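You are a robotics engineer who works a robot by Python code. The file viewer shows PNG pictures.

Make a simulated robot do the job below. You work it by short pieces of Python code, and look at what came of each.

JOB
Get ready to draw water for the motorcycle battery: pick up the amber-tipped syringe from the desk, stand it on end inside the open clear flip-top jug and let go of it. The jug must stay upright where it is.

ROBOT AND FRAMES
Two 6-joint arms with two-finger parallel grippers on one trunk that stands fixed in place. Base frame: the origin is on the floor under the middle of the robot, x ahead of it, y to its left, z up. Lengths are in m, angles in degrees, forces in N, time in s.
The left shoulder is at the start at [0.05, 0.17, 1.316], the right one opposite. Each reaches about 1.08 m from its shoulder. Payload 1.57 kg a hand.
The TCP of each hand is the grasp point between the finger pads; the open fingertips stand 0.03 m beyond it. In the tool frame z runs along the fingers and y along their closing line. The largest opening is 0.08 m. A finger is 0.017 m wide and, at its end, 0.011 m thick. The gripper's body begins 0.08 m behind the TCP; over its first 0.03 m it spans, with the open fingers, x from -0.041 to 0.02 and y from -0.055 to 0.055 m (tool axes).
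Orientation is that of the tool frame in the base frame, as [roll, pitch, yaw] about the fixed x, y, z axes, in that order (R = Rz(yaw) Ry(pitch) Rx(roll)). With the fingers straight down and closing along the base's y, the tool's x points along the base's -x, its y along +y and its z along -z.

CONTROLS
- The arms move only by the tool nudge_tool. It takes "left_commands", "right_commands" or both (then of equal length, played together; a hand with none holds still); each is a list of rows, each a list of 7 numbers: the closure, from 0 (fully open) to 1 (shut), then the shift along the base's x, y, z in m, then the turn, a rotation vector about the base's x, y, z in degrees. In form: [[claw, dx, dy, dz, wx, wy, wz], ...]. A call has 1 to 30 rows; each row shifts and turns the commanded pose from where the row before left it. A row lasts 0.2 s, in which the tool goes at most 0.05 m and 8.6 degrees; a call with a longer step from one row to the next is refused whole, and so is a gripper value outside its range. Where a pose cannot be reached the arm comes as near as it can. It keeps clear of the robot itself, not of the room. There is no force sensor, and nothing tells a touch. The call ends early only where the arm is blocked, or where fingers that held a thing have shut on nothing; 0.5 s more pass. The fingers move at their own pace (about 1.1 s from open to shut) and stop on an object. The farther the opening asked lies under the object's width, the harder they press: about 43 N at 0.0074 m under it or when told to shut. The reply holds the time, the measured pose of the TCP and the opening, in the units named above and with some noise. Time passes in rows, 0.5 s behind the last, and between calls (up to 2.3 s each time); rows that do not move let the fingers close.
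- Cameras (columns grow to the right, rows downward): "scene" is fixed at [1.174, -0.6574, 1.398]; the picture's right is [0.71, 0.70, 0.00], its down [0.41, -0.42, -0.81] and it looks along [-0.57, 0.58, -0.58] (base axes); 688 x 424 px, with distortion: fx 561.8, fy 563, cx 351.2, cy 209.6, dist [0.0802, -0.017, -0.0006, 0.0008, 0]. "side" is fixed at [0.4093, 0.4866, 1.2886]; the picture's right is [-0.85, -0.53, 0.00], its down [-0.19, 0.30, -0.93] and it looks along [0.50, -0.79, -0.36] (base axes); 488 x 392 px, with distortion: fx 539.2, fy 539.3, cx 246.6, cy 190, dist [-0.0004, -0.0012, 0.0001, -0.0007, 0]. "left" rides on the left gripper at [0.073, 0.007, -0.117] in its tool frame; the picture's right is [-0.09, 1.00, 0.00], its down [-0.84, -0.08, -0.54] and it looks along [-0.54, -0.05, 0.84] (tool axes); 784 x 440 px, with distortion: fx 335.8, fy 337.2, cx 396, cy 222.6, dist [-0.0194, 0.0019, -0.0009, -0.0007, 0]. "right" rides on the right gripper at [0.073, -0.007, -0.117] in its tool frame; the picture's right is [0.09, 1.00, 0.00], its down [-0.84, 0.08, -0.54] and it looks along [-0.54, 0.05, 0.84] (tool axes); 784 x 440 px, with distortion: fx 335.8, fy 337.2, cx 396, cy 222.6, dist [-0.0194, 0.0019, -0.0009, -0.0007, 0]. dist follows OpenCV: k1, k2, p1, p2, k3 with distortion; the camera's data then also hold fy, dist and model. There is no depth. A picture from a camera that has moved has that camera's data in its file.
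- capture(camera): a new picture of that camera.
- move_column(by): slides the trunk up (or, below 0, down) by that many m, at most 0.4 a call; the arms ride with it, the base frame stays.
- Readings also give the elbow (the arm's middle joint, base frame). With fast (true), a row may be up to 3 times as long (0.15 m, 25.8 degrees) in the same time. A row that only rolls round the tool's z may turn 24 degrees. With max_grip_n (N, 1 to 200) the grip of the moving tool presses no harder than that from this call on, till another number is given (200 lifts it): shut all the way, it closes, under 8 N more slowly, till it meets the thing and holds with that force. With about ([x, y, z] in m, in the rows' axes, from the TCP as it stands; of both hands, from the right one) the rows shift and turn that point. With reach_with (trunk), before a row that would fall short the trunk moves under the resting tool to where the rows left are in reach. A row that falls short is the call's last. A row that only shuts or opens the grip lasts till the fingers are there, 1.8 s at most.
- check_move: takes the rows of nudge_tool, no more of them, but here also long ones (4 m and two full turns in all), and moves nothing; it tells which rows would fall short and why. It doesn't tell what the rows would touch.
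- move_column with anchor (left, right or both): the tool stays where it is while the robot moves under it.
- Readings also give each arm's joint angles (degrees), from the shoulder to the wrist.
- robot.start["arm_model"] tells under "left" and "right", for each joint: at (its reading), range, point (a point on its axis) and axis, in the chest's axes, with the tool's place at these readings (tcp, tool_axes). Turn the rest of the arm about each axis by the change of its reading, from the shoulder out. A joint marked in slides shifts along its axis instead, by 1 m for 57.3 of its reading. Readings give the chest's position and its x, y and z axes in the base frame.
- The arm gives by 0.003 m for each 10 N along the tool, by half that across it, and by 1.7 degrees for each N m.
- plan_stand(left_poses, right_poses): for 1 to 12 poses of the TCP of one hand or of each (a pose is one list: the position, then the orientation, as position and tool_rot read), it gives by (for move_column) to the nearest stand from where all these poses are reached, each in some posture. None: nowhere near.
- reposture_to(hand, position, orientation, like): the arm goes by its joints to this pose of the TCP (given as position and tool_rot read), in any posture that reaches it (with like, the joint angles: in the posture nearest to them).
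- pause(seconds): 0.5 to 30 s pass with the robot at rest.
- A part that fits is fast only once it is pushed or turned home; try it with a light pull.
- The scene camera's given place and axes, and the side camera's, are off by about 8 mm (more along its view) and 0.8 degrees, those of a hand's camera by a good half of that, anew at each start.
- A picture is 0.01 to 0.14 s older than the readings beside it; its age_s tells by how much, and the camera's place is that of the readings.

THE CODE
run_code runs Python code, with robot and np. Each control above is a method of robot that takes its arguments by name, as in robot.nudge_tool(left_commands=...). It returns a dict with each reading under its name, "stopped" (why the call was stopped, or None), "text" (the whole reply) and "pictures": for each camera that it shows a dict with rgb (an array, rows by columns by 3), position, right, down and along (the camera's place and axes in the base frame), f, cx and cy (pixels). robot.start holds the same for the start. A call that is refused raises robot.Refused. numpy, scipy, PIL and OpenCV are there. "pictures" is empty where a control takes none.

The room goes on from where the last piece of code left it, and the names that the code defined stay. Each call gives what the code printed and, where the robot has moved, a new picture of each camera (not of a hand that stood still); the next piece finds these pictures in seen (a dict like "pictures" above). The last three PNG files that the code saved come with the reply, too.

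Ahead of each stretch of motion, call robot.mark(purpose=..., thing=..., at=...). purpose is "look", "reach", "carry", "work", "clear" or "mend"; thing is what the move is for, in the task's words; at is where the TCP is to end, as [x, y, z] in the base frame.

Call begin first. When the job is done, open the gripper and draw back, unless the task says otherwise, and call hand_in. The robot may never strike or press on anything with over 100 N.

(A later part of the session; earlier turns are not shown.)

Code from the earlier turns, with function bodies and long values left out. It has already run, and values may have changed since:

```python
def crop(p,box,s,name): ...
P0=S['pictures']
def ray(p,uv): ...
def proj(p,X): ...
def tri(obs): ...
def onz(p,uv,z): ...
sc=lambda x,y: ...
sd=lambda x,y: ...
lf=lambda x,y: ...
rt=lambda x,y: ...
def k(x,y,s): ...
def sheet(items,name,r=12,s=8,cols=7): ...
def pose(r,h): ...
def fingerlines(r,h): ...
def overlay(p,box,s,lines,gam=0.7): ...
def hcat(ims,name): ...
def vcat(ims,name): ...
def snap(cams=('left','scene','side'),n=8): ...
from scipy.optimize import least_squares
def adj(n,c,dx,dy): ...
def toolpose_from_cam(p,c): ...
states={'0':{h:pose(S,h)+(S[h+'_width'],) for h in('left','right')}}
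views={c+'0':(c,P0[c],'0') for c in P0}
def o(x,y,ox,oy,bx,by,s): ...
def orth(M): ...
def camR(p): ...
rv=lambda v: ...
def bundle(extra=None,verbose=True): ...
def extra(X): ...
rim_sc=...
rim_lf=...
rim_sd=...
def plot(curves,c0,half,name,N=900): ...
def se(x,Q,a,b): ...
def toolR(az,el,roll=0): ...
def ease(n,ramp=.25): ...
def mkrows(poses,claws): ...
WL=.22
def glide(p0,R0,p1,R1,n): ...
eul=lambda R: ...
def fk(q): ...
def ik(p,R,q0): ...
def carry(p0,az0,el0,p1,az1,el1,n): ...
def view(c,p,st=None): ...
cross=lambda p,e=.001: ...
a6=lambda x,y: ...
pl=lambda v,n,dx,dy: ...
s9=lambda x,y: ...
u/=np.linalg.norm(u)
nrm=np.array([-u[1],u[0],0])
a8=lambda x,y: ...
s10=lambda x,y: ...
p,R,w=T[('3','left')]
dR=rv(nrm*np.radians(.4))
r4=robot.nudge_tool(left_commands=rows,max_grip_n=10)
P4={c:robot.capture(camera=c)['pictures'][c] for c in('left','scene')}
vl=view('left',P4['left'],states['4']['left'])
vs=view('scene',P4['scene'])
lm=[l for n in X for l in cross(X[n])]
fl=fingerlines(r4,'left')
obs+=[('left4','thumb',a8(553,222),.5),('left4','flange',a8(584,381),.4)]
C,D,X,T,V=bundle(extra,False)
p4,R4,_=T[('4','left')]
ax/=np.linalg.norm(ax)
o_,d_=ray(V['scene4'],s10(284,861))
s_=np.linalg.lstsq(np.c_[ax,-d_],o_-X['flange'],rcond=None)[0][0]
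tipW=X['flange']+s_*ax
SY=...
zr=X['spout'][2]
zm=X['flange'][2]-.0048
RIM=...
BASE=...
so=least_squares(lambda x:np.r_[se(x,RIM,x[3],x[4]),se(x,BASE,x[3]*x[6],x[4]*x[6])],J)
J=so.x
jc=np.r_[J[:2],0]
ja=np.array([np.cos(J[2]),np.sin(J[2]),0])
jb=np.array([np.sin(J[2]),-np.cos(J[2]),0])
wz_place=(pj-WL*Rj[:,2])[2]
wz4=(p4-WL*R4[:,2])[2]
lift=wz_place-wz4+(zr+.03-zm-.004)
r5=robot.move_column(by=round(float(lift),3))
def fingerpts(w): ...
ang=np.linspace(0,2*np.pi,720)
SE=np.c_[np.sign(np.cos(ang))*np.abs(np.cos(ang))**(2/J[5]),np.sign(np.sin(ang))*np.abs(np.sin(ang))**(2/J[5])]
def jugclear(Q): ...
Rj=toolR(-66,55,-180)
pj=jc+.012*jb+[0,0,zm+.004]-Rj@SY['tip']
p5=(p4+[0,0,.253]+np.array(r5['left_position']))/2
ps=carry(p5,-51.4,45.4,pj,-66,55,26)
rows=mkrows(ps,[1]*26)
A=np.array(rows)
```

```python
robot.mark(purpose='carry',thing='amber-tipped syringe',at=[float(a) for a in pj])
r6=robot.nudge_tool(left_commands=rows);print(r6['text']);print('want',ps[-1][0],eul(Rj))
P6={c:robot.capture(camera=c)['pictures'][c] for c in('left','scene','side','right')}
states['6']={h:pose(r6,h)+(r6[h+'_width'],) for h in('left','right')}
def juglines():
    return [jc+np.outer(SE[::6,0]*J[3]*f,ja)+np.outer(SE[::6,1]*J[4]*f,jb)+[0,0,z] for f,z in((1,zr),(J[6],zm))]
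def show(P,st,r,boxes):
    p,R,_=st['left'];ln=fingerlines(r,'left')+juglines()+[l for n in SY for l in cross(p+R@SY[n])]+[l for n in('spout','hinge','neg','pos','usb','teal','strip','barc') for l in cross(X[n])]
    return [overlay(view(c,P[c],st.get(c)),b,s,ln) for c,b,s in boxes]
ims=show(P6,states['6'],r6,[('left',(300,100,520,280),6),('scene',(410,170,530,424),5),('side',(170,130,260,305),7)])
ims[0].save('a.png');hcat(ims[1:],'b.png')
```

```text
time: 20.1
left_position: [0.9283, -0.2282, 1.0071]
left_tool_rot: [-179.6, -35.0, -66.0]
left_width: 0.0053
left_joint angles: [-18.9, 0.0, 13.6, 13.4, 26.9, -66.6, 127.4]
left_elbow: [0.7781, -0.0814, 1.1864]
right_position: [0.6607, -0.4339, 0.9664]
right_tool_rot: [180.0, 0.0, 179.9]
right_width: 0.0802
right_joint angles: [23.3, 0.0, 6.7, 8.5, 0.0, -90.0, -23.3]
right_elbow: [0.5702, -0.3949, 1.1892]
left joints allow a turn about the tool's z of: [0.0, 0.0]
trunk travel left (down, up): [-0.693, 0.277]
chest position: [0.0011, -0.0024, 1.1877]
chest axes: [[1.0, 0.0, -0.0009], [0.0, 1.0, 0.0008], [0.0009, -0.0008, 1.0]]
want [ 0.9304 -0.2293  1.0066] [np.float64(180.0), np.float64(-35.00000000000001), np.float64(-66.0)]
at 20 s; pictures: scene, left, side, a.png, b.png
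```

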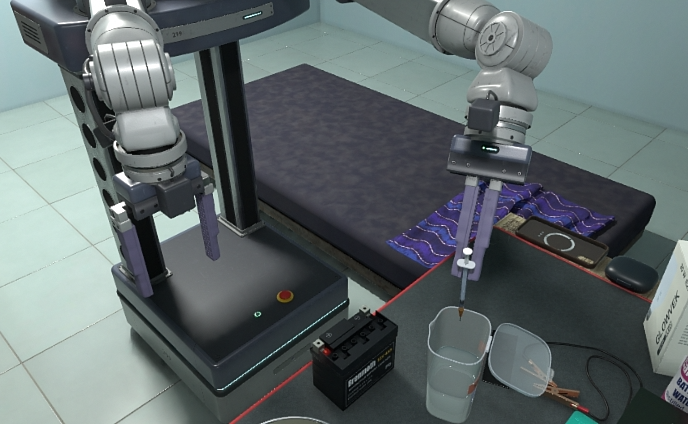

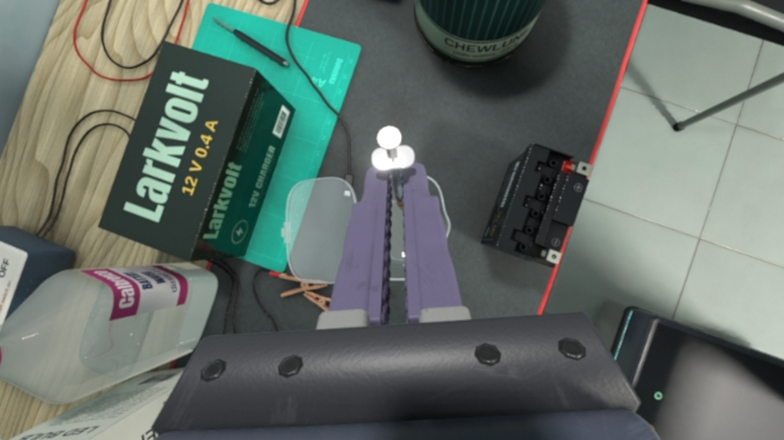

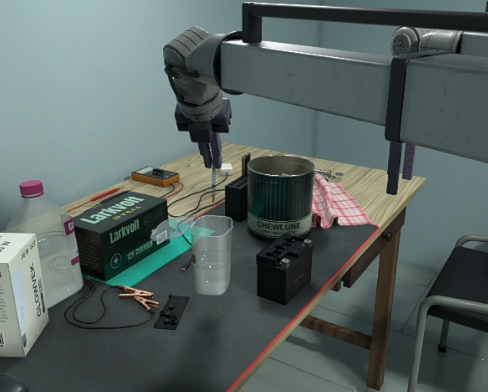

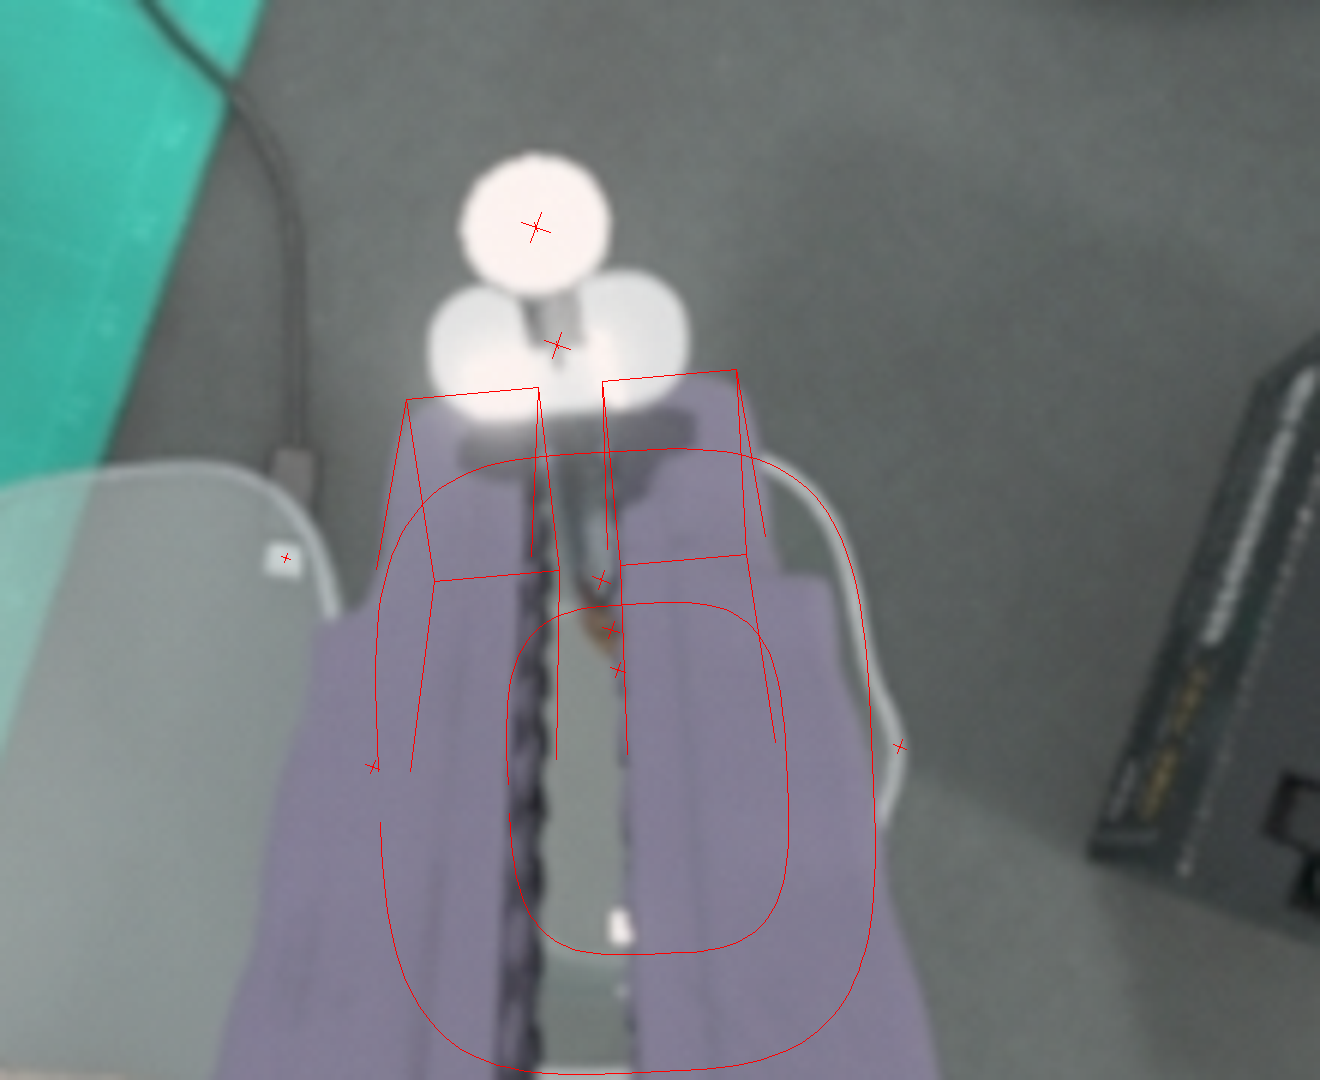

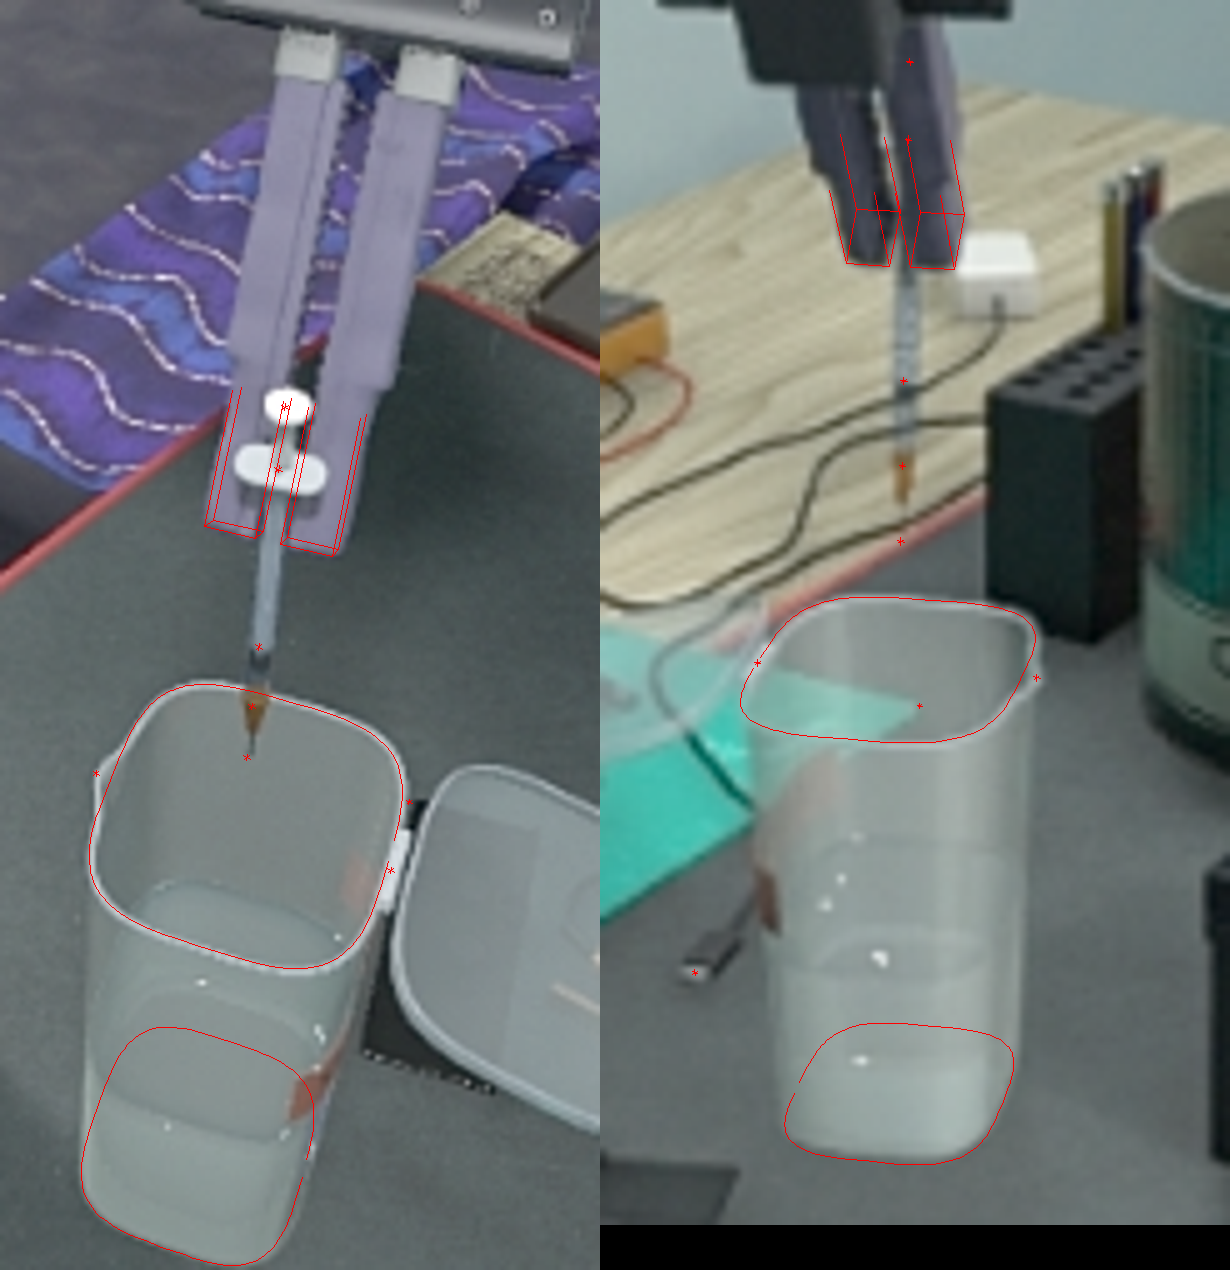

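```python
p6,R6,_=states['6']['left']
tip=p6+R6@SY['tip'];dz=zm+.0045-tip[2];print(tip,dz,jugclear(p6+[0,0,dz]+fingerpts(.0067)@R6.T))
robot.mark(purpose='carry',thing='amber-tipped syringe',at=[float(a) for a in p6+[0,0,dz]])
r7=robot.move_column(by=round(float(dz),4));print(r7['text'])
P7={c:robot.capture(camera=c)['pictures'][c] for c in('left','scene','side','right')}
states['7']={h:pose(r7,h)+(r7[h+'_width'],) for h in('left','right')}
ims=show(P7,states['7'],r7,[('left',(260,80,540,330),5),('scene',(410,260,530,424),7),('side',(170,180,260,305),8)])
ims[0].save('a.png');hcat(ims[1:],'b.png')
p7,R7,_=states['7']['left'];print(p7+R7@SY['tip'])
```

```text
[ 0.9319 -0.234   0.9051] -0.15042150583812497 (np.float64(0.0094), array([-0.023 , -0.0202,  0.8761]))
time: 22.4
left_position: [0.9286, -0.2278, 0.8555]
left_tool_rot: [-179.6, -35.0, -66.0]
left_width: 0.0053
left_joint angles: [-19.0, 0.0, 13.5, 13.5, 26.9, -66.6, 127.4]
left_elbow: [0.7808, -0.0816, 1.039]
right_position: [0.6598, -0.4333, 0.8167]
right_tool_rot: [180.0, 0.0, 179.9]
right_width: 0.0802
right_joint angles: [23.3, 0.0, 6.7, 8.5, 0.0, -90.0, -23.3]
right_elbow: [0.5684, -0.3939, 1.0392]
trunk travel left (down, up): [-0.543, 0.427]
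chest position: [0.001, -0.0003, 1.0379]
chest axes: [[1.0, 0.0, -0.0009], [0.0, 1.0, 0.0008], [0.0009, -0.0008, 1.0]]
[ 0.9322 -0.2336  0.7535]
at 22 s; pictures: scene, right, left, side, a.png, b.png
```

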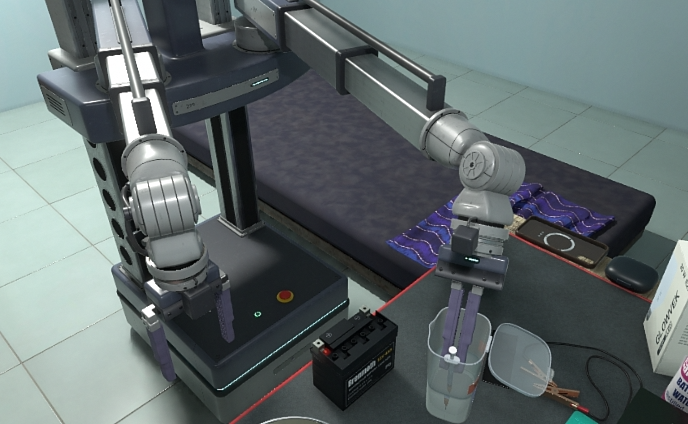

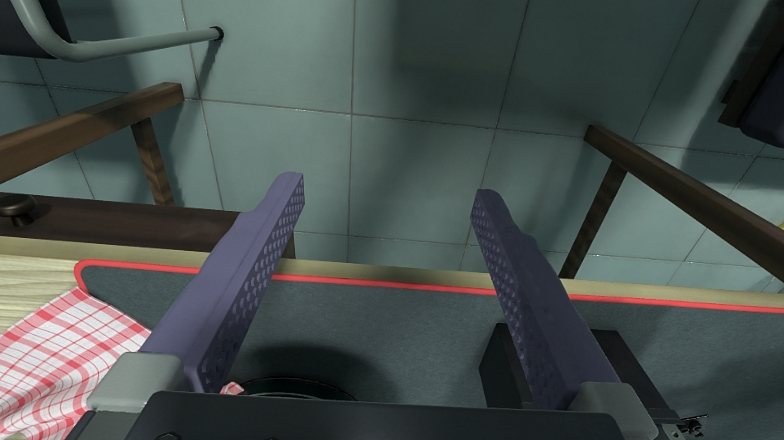

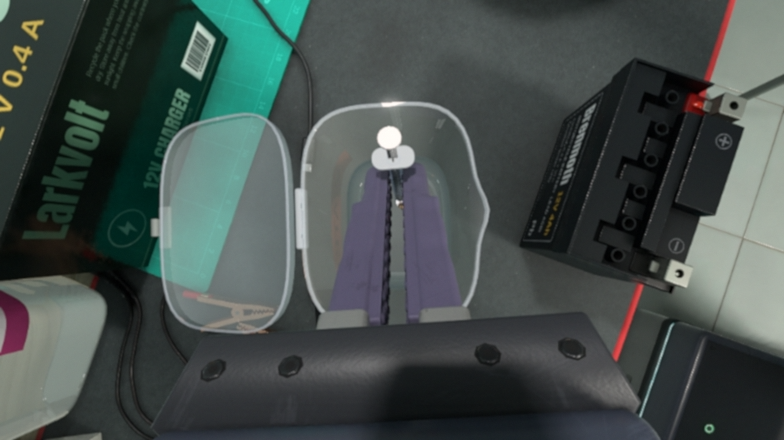

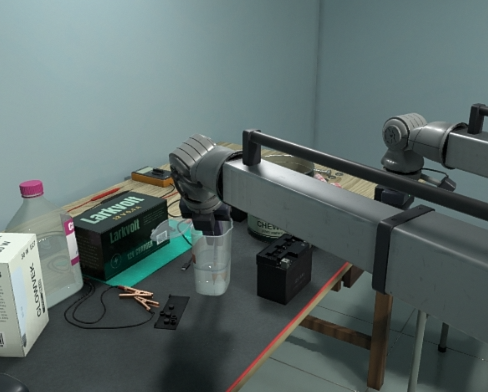

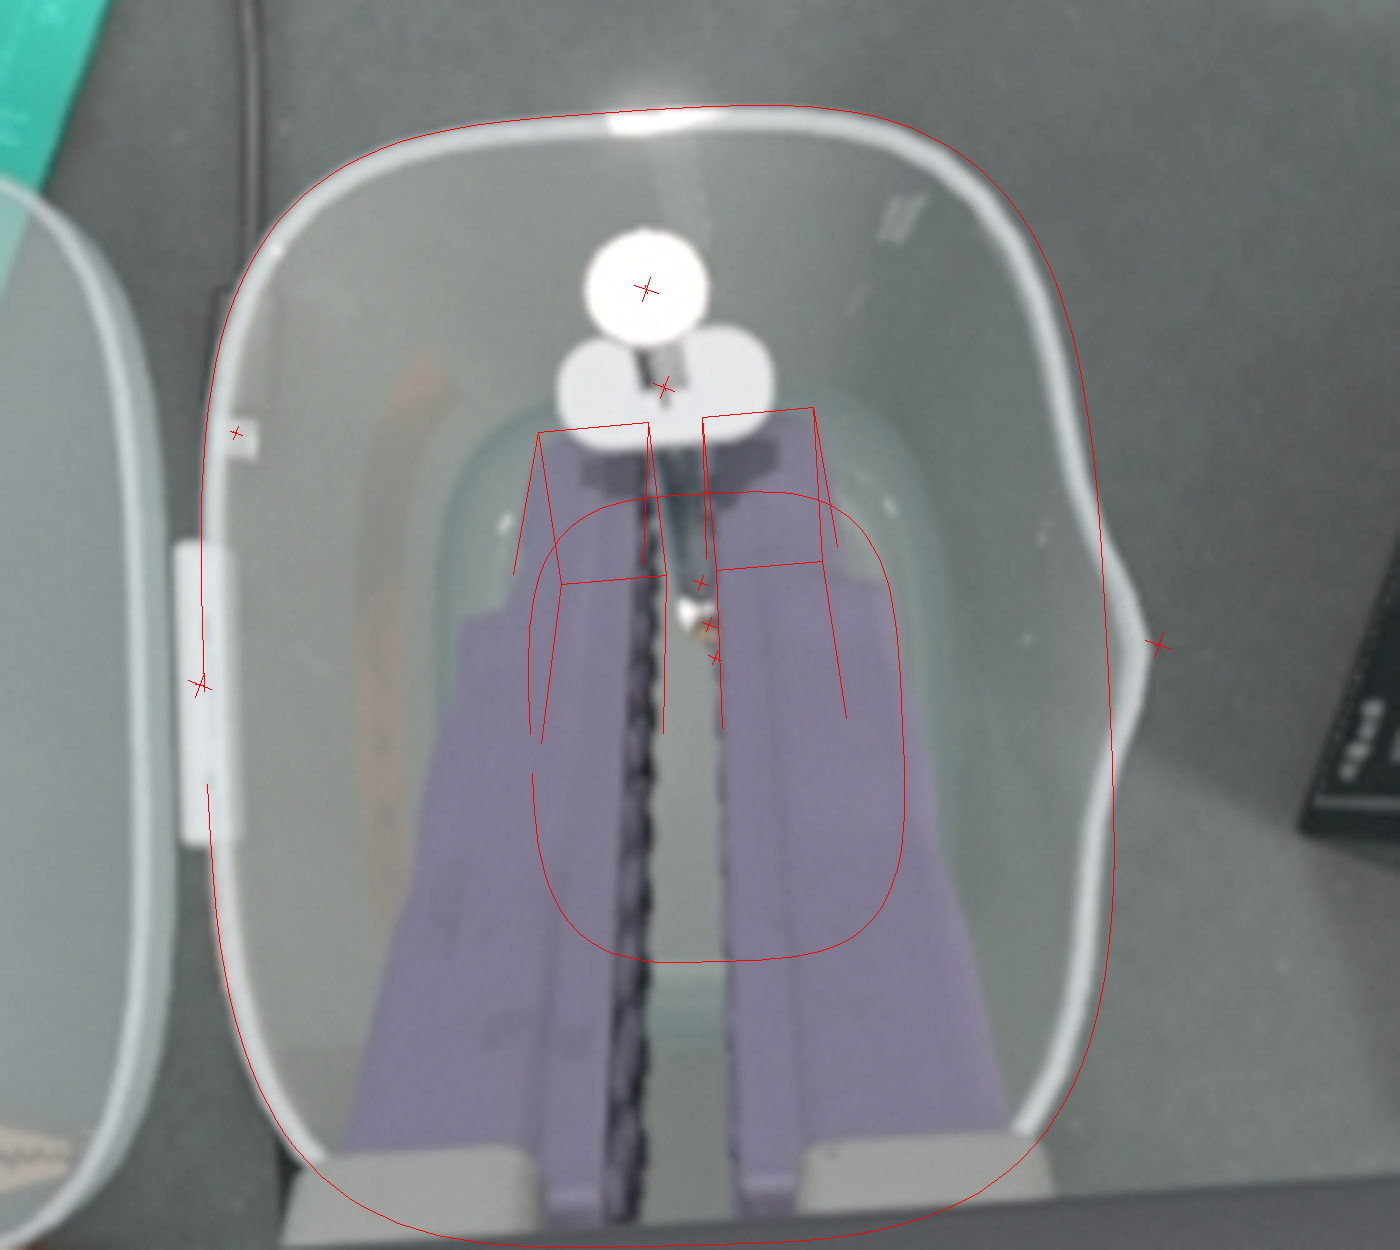

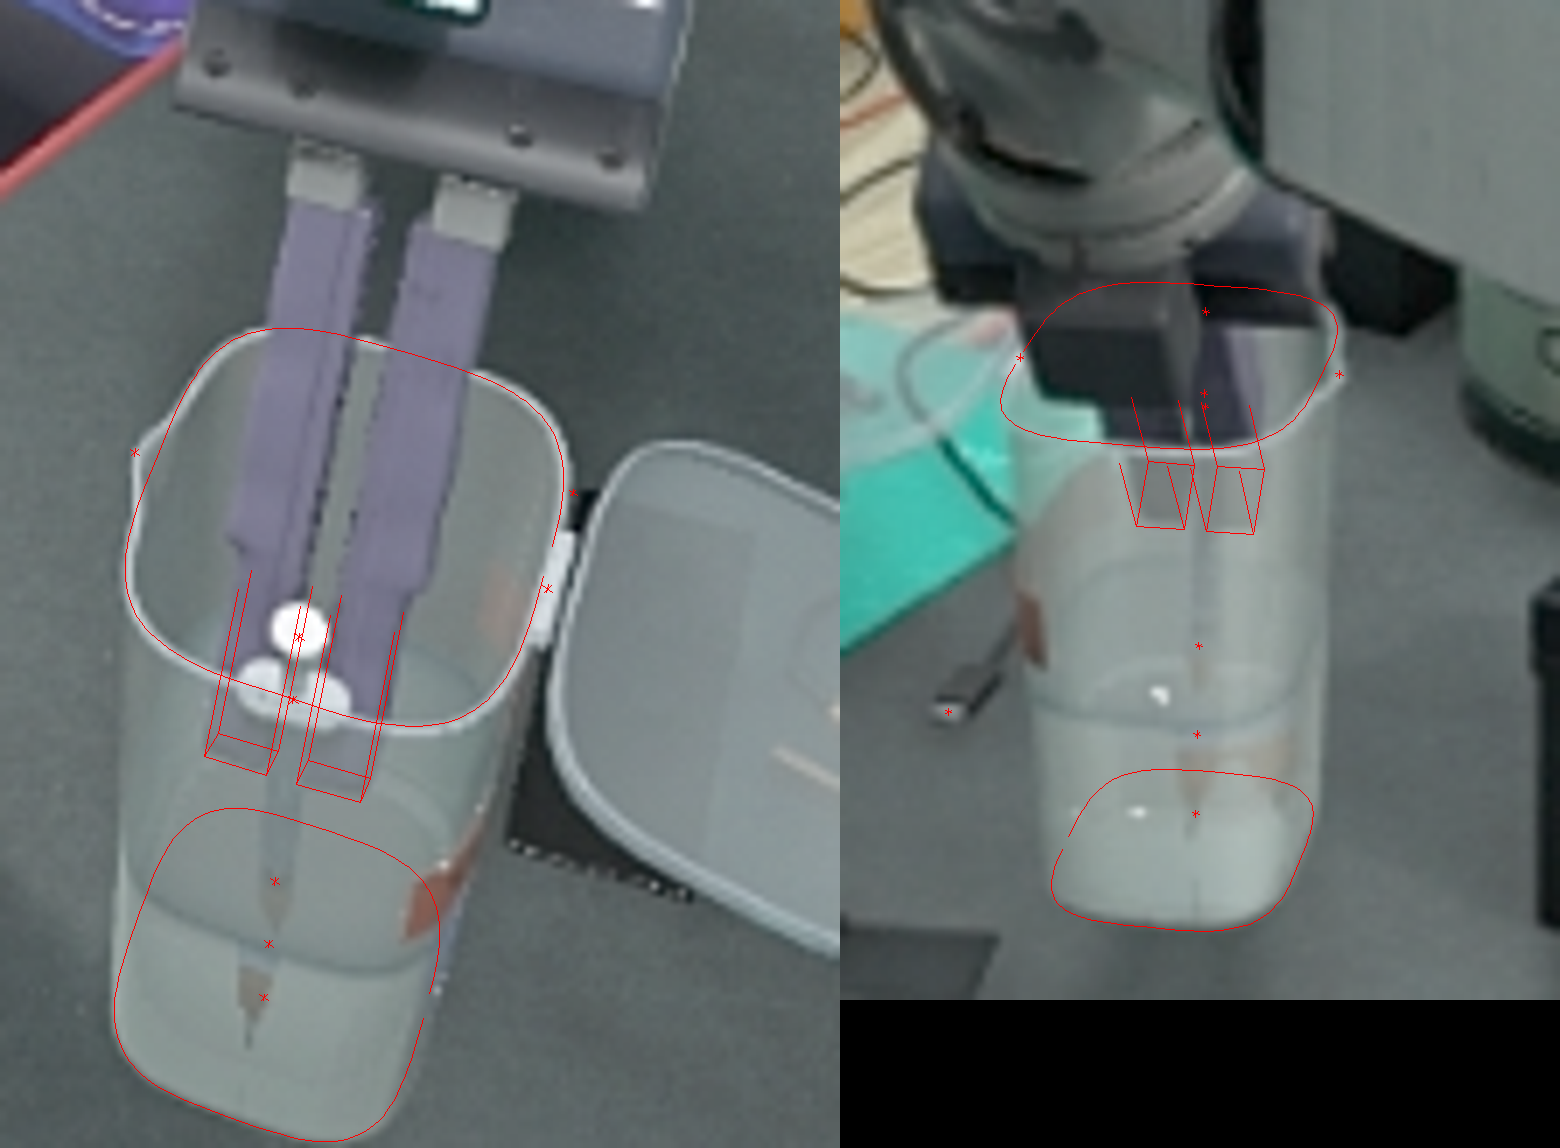

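```python
robot.mark(purpose='clear',thing='amber-tipped syringe',at=[float(a) for a in p7])
r8=robot.nudge_tool(left_commands=[[.8,0,0,0,0,0,0]]);print(r8['text'])
P8={c:robot.capture(camera=c)['pictures'][c] for c in('left','scene','side')}
states['8']={h:pose(r8,h)+(r8[h+'_width'],) for h in('left','right')}
ims=show(P8,states['8'],r8,[('left',(260,80,540,330),4),('scene',(410,260,530,424),6),('side',(170,180,260,305),7)])
ims[0].save('a.png');hcat(ims[1:],'b.png')
```

```text
time: 23.2
left_position: [0.9287, -0.2278, 0.855]
left_tool_rot: [-179.6, -34.8, -66.0]
left_width: 0.0156
left_joint angles: [-19.0, 0.0, 13.6, 13.5, 26.8, -66.7, 127.5]
left_elbow: [0.7808, -0.0816, 1.039]
right_position: [0.6598, -0.4334, 0.8166]
right_tool_rot: [180.0, 0.0, 179.9]
right_width: 0.0802
right_joint angles: [23.3, 0.0, 6.7, 8.5, 0.0, -90.0, -23.3]
right_elbow: [0.5684, -0.3939, 1.0392]
left joints allow a turn about the tool's z of: [300.0, -40.0]
trunk travel left (down, up): [-0.543, 0.427]
chest position: [0.001, -0.0003, 1.0378]
chest axes: [[1.0, 0.0, -0.0009], [0.0, 1.0, 0.0008], [0.0009, -0.0008, 1.0]]
at 23 s; pictures: scene, left, side, a.png, b.png
```

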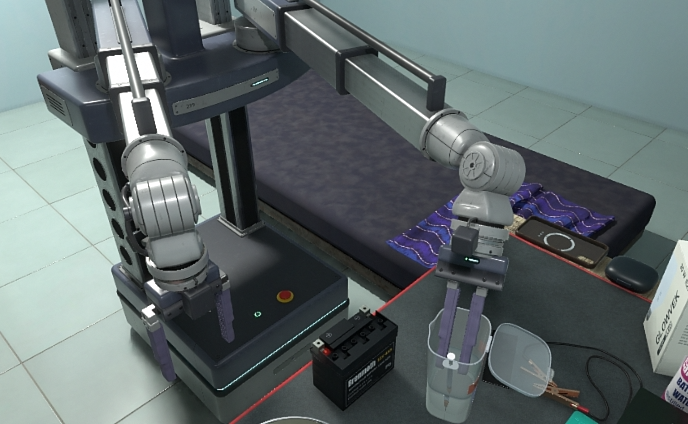

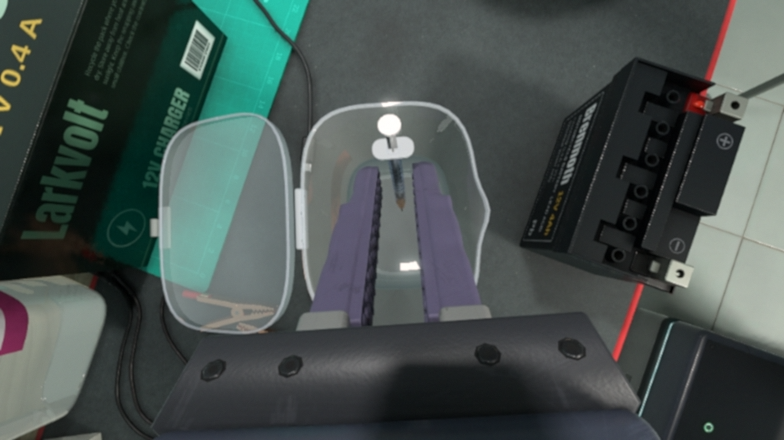

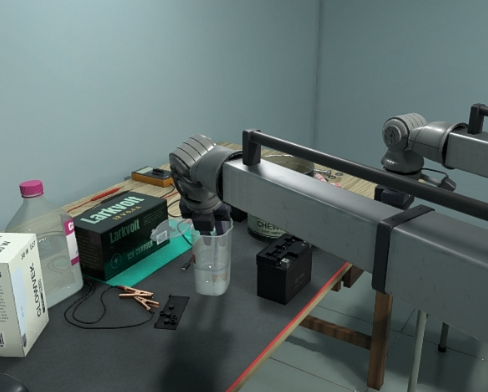

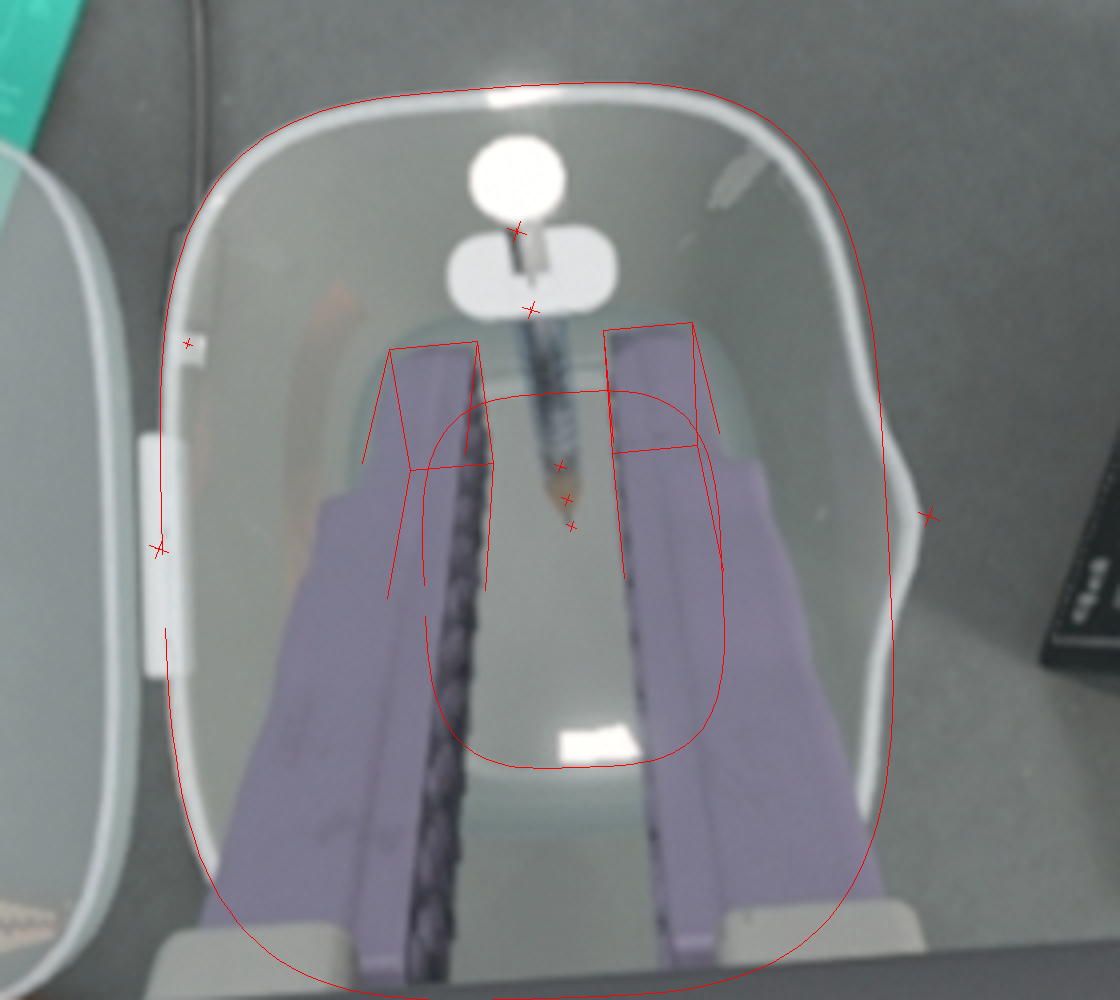

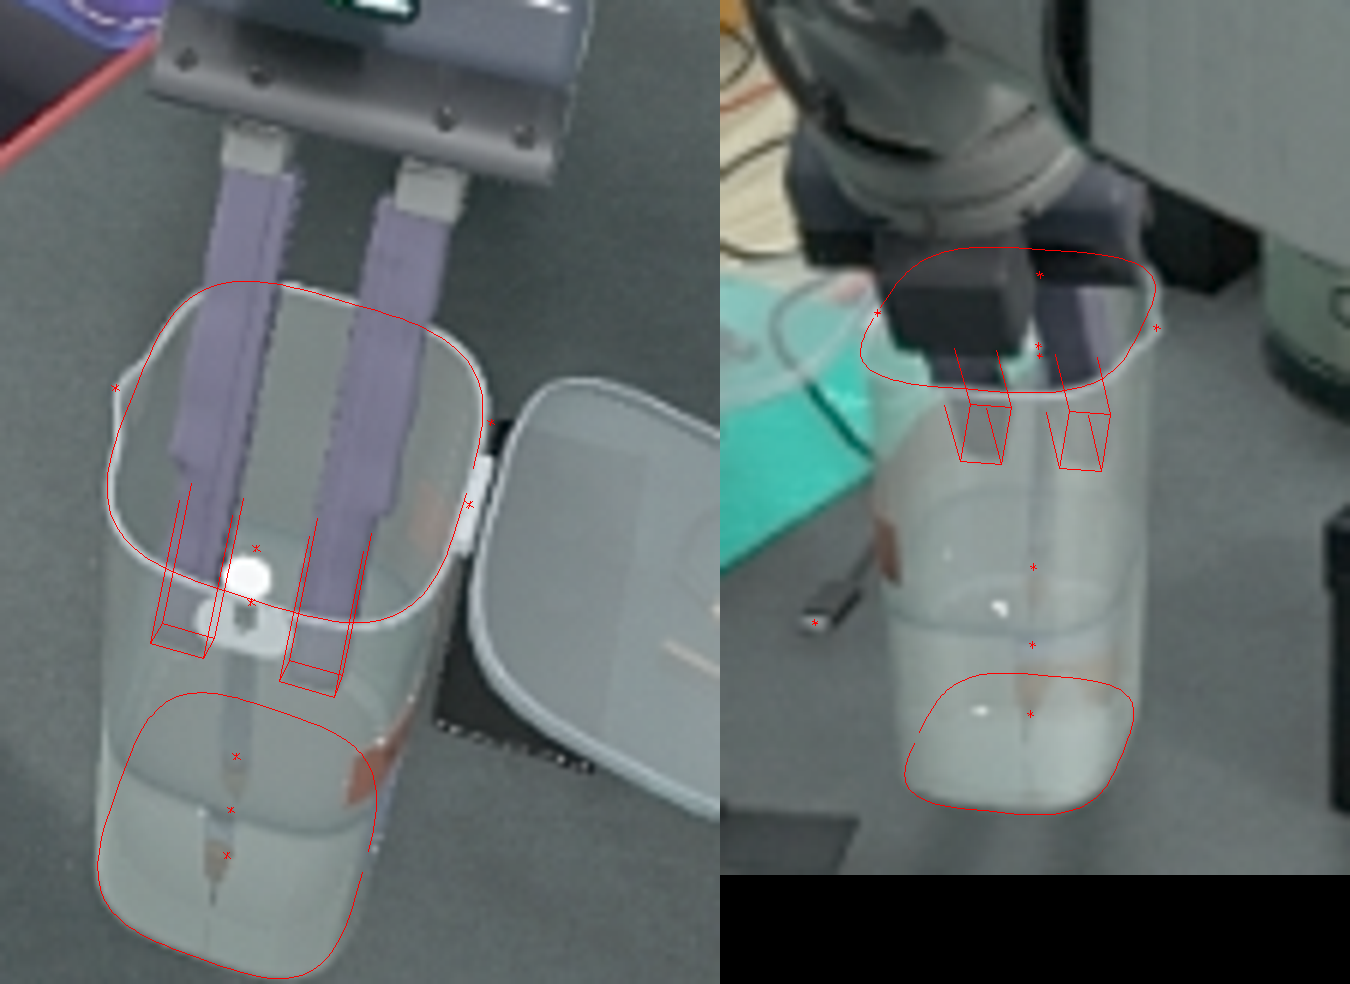

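```python
J[3]=.0333;J[4]=.042;jc=jc+.0005*ja
p8,R8,_=states['8']['left'];h=np.array([np.cos(np.radians(-67)),np.sin(np.radians(-67)),0]);nn=np.array([-h[1],h[0],0])
w8=p8-WL*R8[:,2];c8=p8+R8@[.0085,0,.03];ps=[]
for t in ease(4):
    R=rv(-nn*np.radians(3*t))@R8;p=w8+WL*R[:,2];c=p+R@[.0085,0,.03];d=c8-.007*t*h-c;d[2]=0;ps.append((p+d,R))
    print(p+d+R@[.0085,0,.03]-c8,jugclear(p+d+fingerpts(.016)@R.T))
rows=mkrows(ps,[.8]*4)
ok=min(jugclear(p+fingerpts(.016)@R.T)[0] for p,R in ps)>.003
if ok:
    robot.mark(purpose='clear',thing='amber-tipped syringe',at=[float(a) for a in ps[-1][0]+[0,0,.15]])
    r9=robot.nudge_tool(left_commands=rows);print(r9['left_position'],ps[-1][0],r9['stopped'])
    if r9['stopped'] is None:
        r10=robot.move_column(by=.15);print(r10['text'])
```

```text
[0. 0. 0.] (np.float64(0.0039), array([-0.0276, -0.0202,  0.8745]))
[-0.0005  0.0011  0.0013] (np.float64(0.0037), array([-0.0276, -0.0217,  0.8754]))
[-0.0014  0.0032  0.004 ] (np.float64(0.0034), array([-0.0276, -0.0232,  0.8752]))
[-0.0023  0.0054  0.0067] (np.float64(0.003), array([-0.0276, -0.0247,  0.8751]))
[-0.0027  0.0064  0.0081] (np.float64(0.0029), array([-0.0276, -0.0261,  0.8761]))
at 23 s; pictures: none, as the robot has not moved
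```

```python
ps=[]
for t in ease(4):
    R=rv(-nn*np.radians(3*t))@R8;p=w8+WL*R[:,2];c=p+R@[.0085,0,.03];d=c8-.007*t*h+.0018*t*ja-c;d[2]=0;ps.append((p+d,R))
cl=[jugclear(p+fingerpts(.016)@R.T)[0] for p,R in ps];print(cl)
rows=mkrows(ps,[.8]*4)
if min(cl)>.003:
    robot.mark(purpose='clear',thing='amber-tipped syringe',at=[float(a) for a in ps[-1][0]+[0,0,.15]])
    r9=robot.nudge_tool(left_commands=rows);print(r9['left_position'],ps[-1][0],r9['stopped'])
    if r9['stopped'] is None:
        r10=robot.move_column(by=.15);print(r10['text'])
```

```text
[np.float64(0.0039), np.float64(0.004), np.float64(0.0042), np.float64(0.0044), np.float64(0.0045)]
[0.9285, -0.2208, 0.8624] [ 0.9272 -0.2198  0.8618] None
time: 26.9
left_position: [0.9273, -0.2215, 1.0113]
left_tool_rot: [-179.6, -38.0, -66.0]
left_width: 0.0156
left_joint angles: [-18.0, 0.0, 13.3, 13.2, 29.9, -65.3, 125.5]
left_elbow: [0.7739, -0.0681, 1.1889]
right_position: [0.66, -0.4325, 0.9662]
right_tool_rot: [180.0, 0.0, 179.9]
right_width: 0.0802
right_joint angles: [23.4, 0.0, 6.6, 8.4, 0.0, -90.0, -23.3]
right_elbow: [0.5693, -0.3925, 1.1883]
trunk travel left (down, up): [-0.693, 0.277]
chest position: [0.0022, 0.0004, 1.1876]
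chest axes: [[1.0, 0.0, -0.001], [0.0, 1.0, 0.0008], [0.001, -0.0008, 1.0]]
at 27 s; pictures: scene, right, left, side
```

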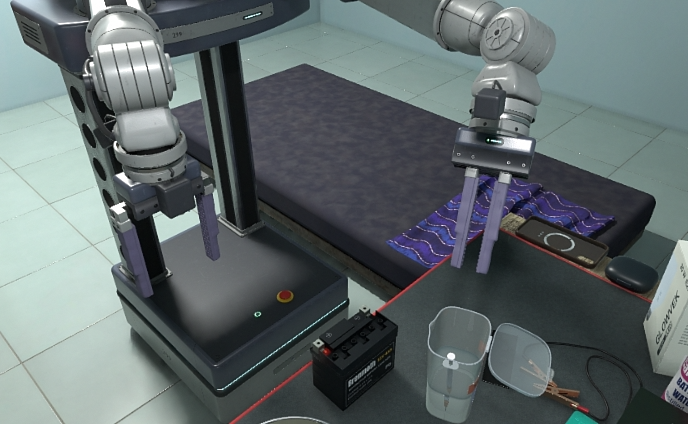

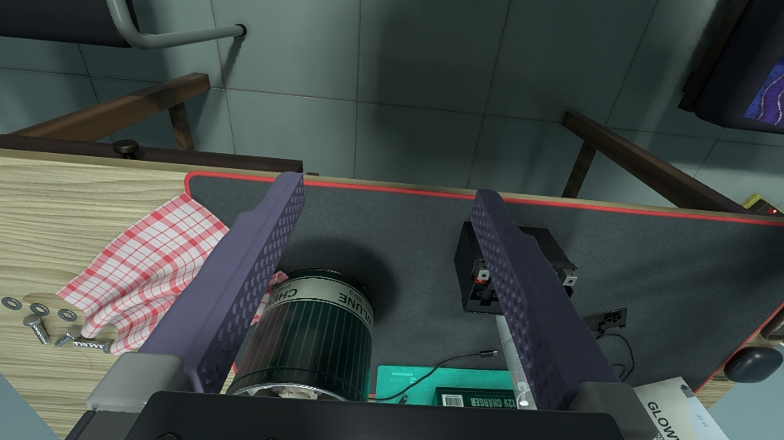

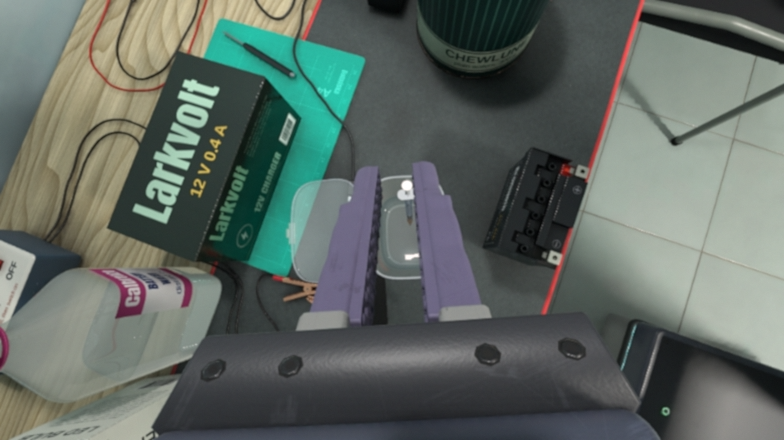

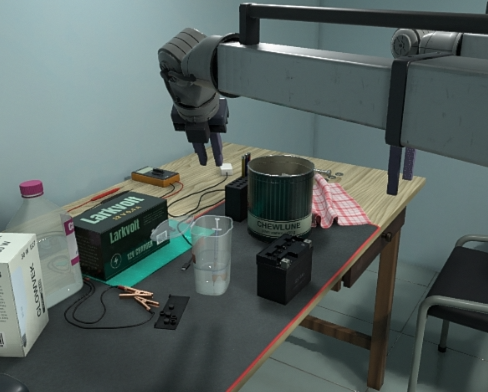

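```python
p10,R10=pose(r10,'left');d=np.array([-.09,.07,0])
ps=[(p10+d*t,R10) for t in ease(6)]
robot.mark(purpose='clear',thing='amber-tipped syringe',at=[float(a) for a in p10+d])
r11=robot.nudge_tool(left_commands=mkrows(ps,[.6,.4,.2,0,0,0]));print(r11['left_position'],r11['left_width'],r11['stopped'])
P11={c:robot.capture(camera=c)['pictures'][c] for c in('left','scene','side')}
hcat([overlay(view('scene',P['scene']),(410,290,560,424),5,juglines()) for P in(P0,P11)],'a.png')
hcat([overlay(view('side',P['side']),(140,200,260,305),6,juglines()) for P in(P0,P11)],'b.png')
vl=view('left',P11['left'],pose(r11,'left'));q=proj(vl,jc+[0,0,.84])[0].astype(int)
overlay(vl,(q[0]-90,max(0,q[1]-80),q[0]+90,q[1]+80),5,[]).save('c.png')
```

```text
[0.8372, -0.1494, 1.0123] 0.0801 None
at 29 s; pictures: scene, left, side, a.png, b.png, c.png
```

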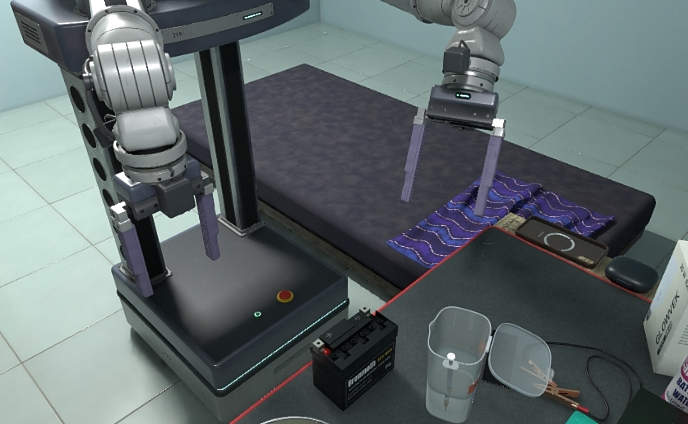

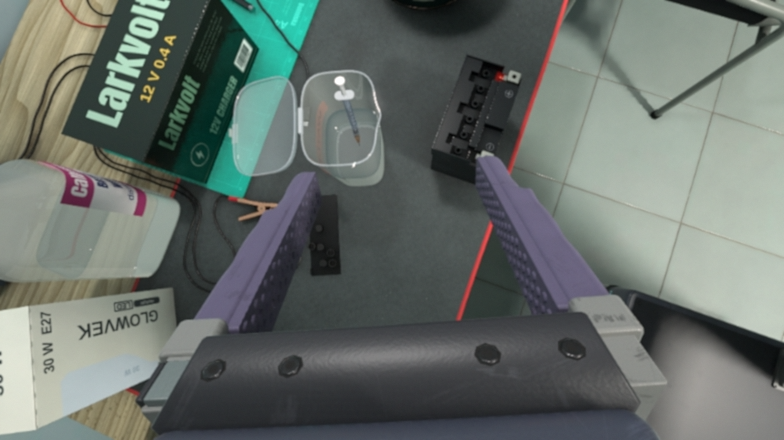

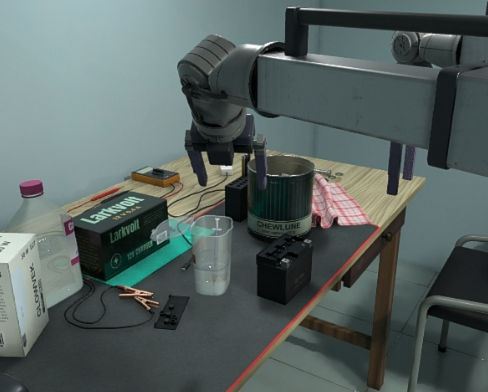

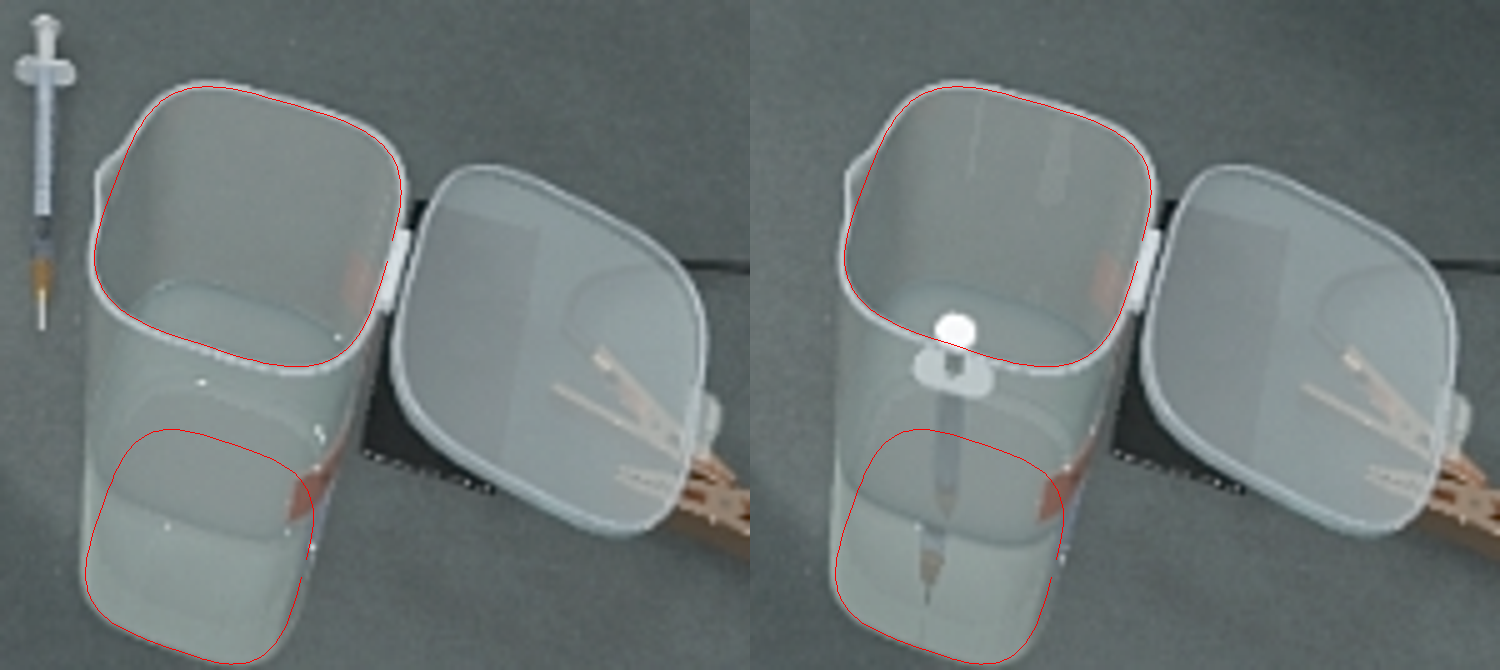

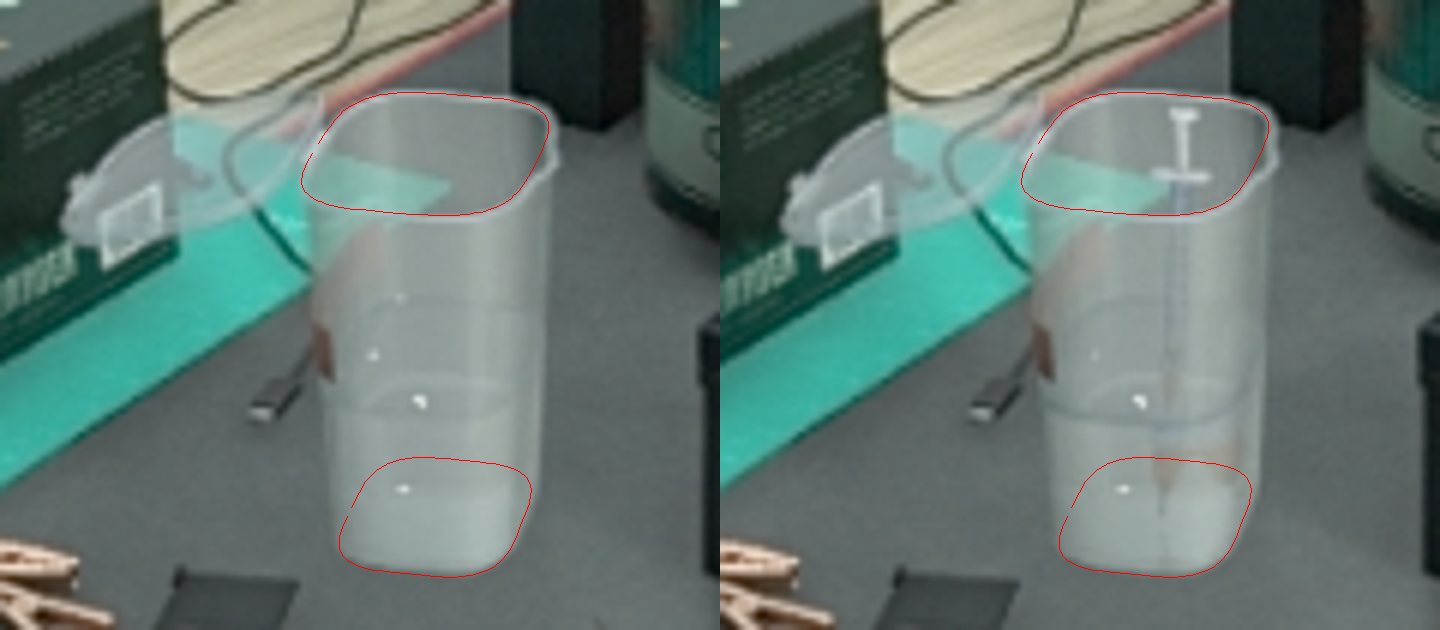

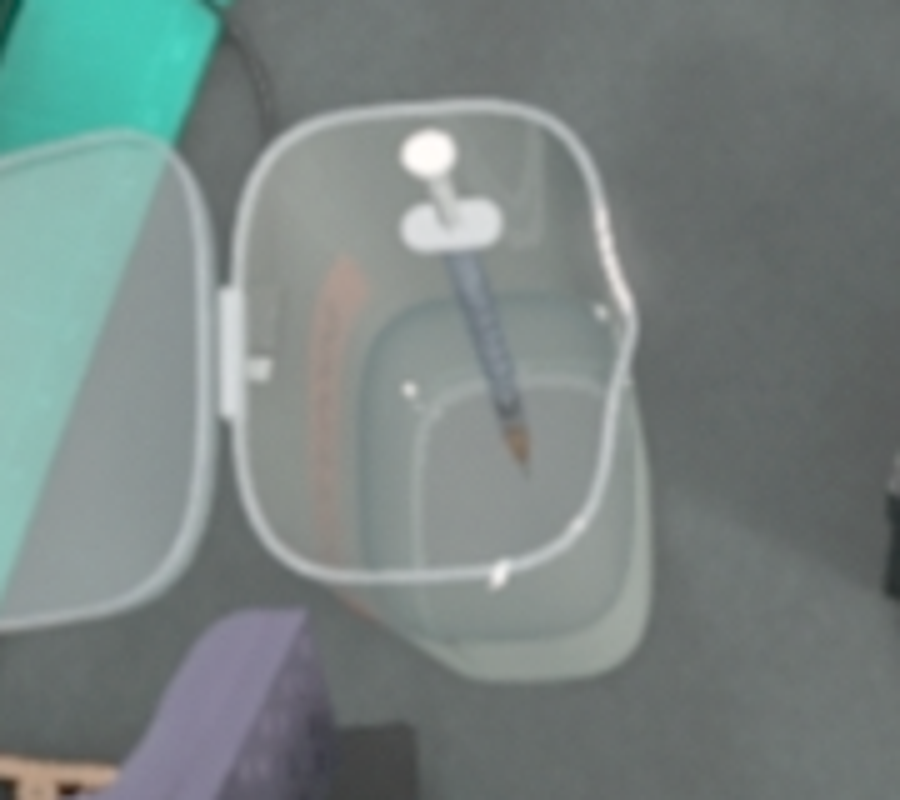

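Request:
hand_in()

```text
Handed in.
```

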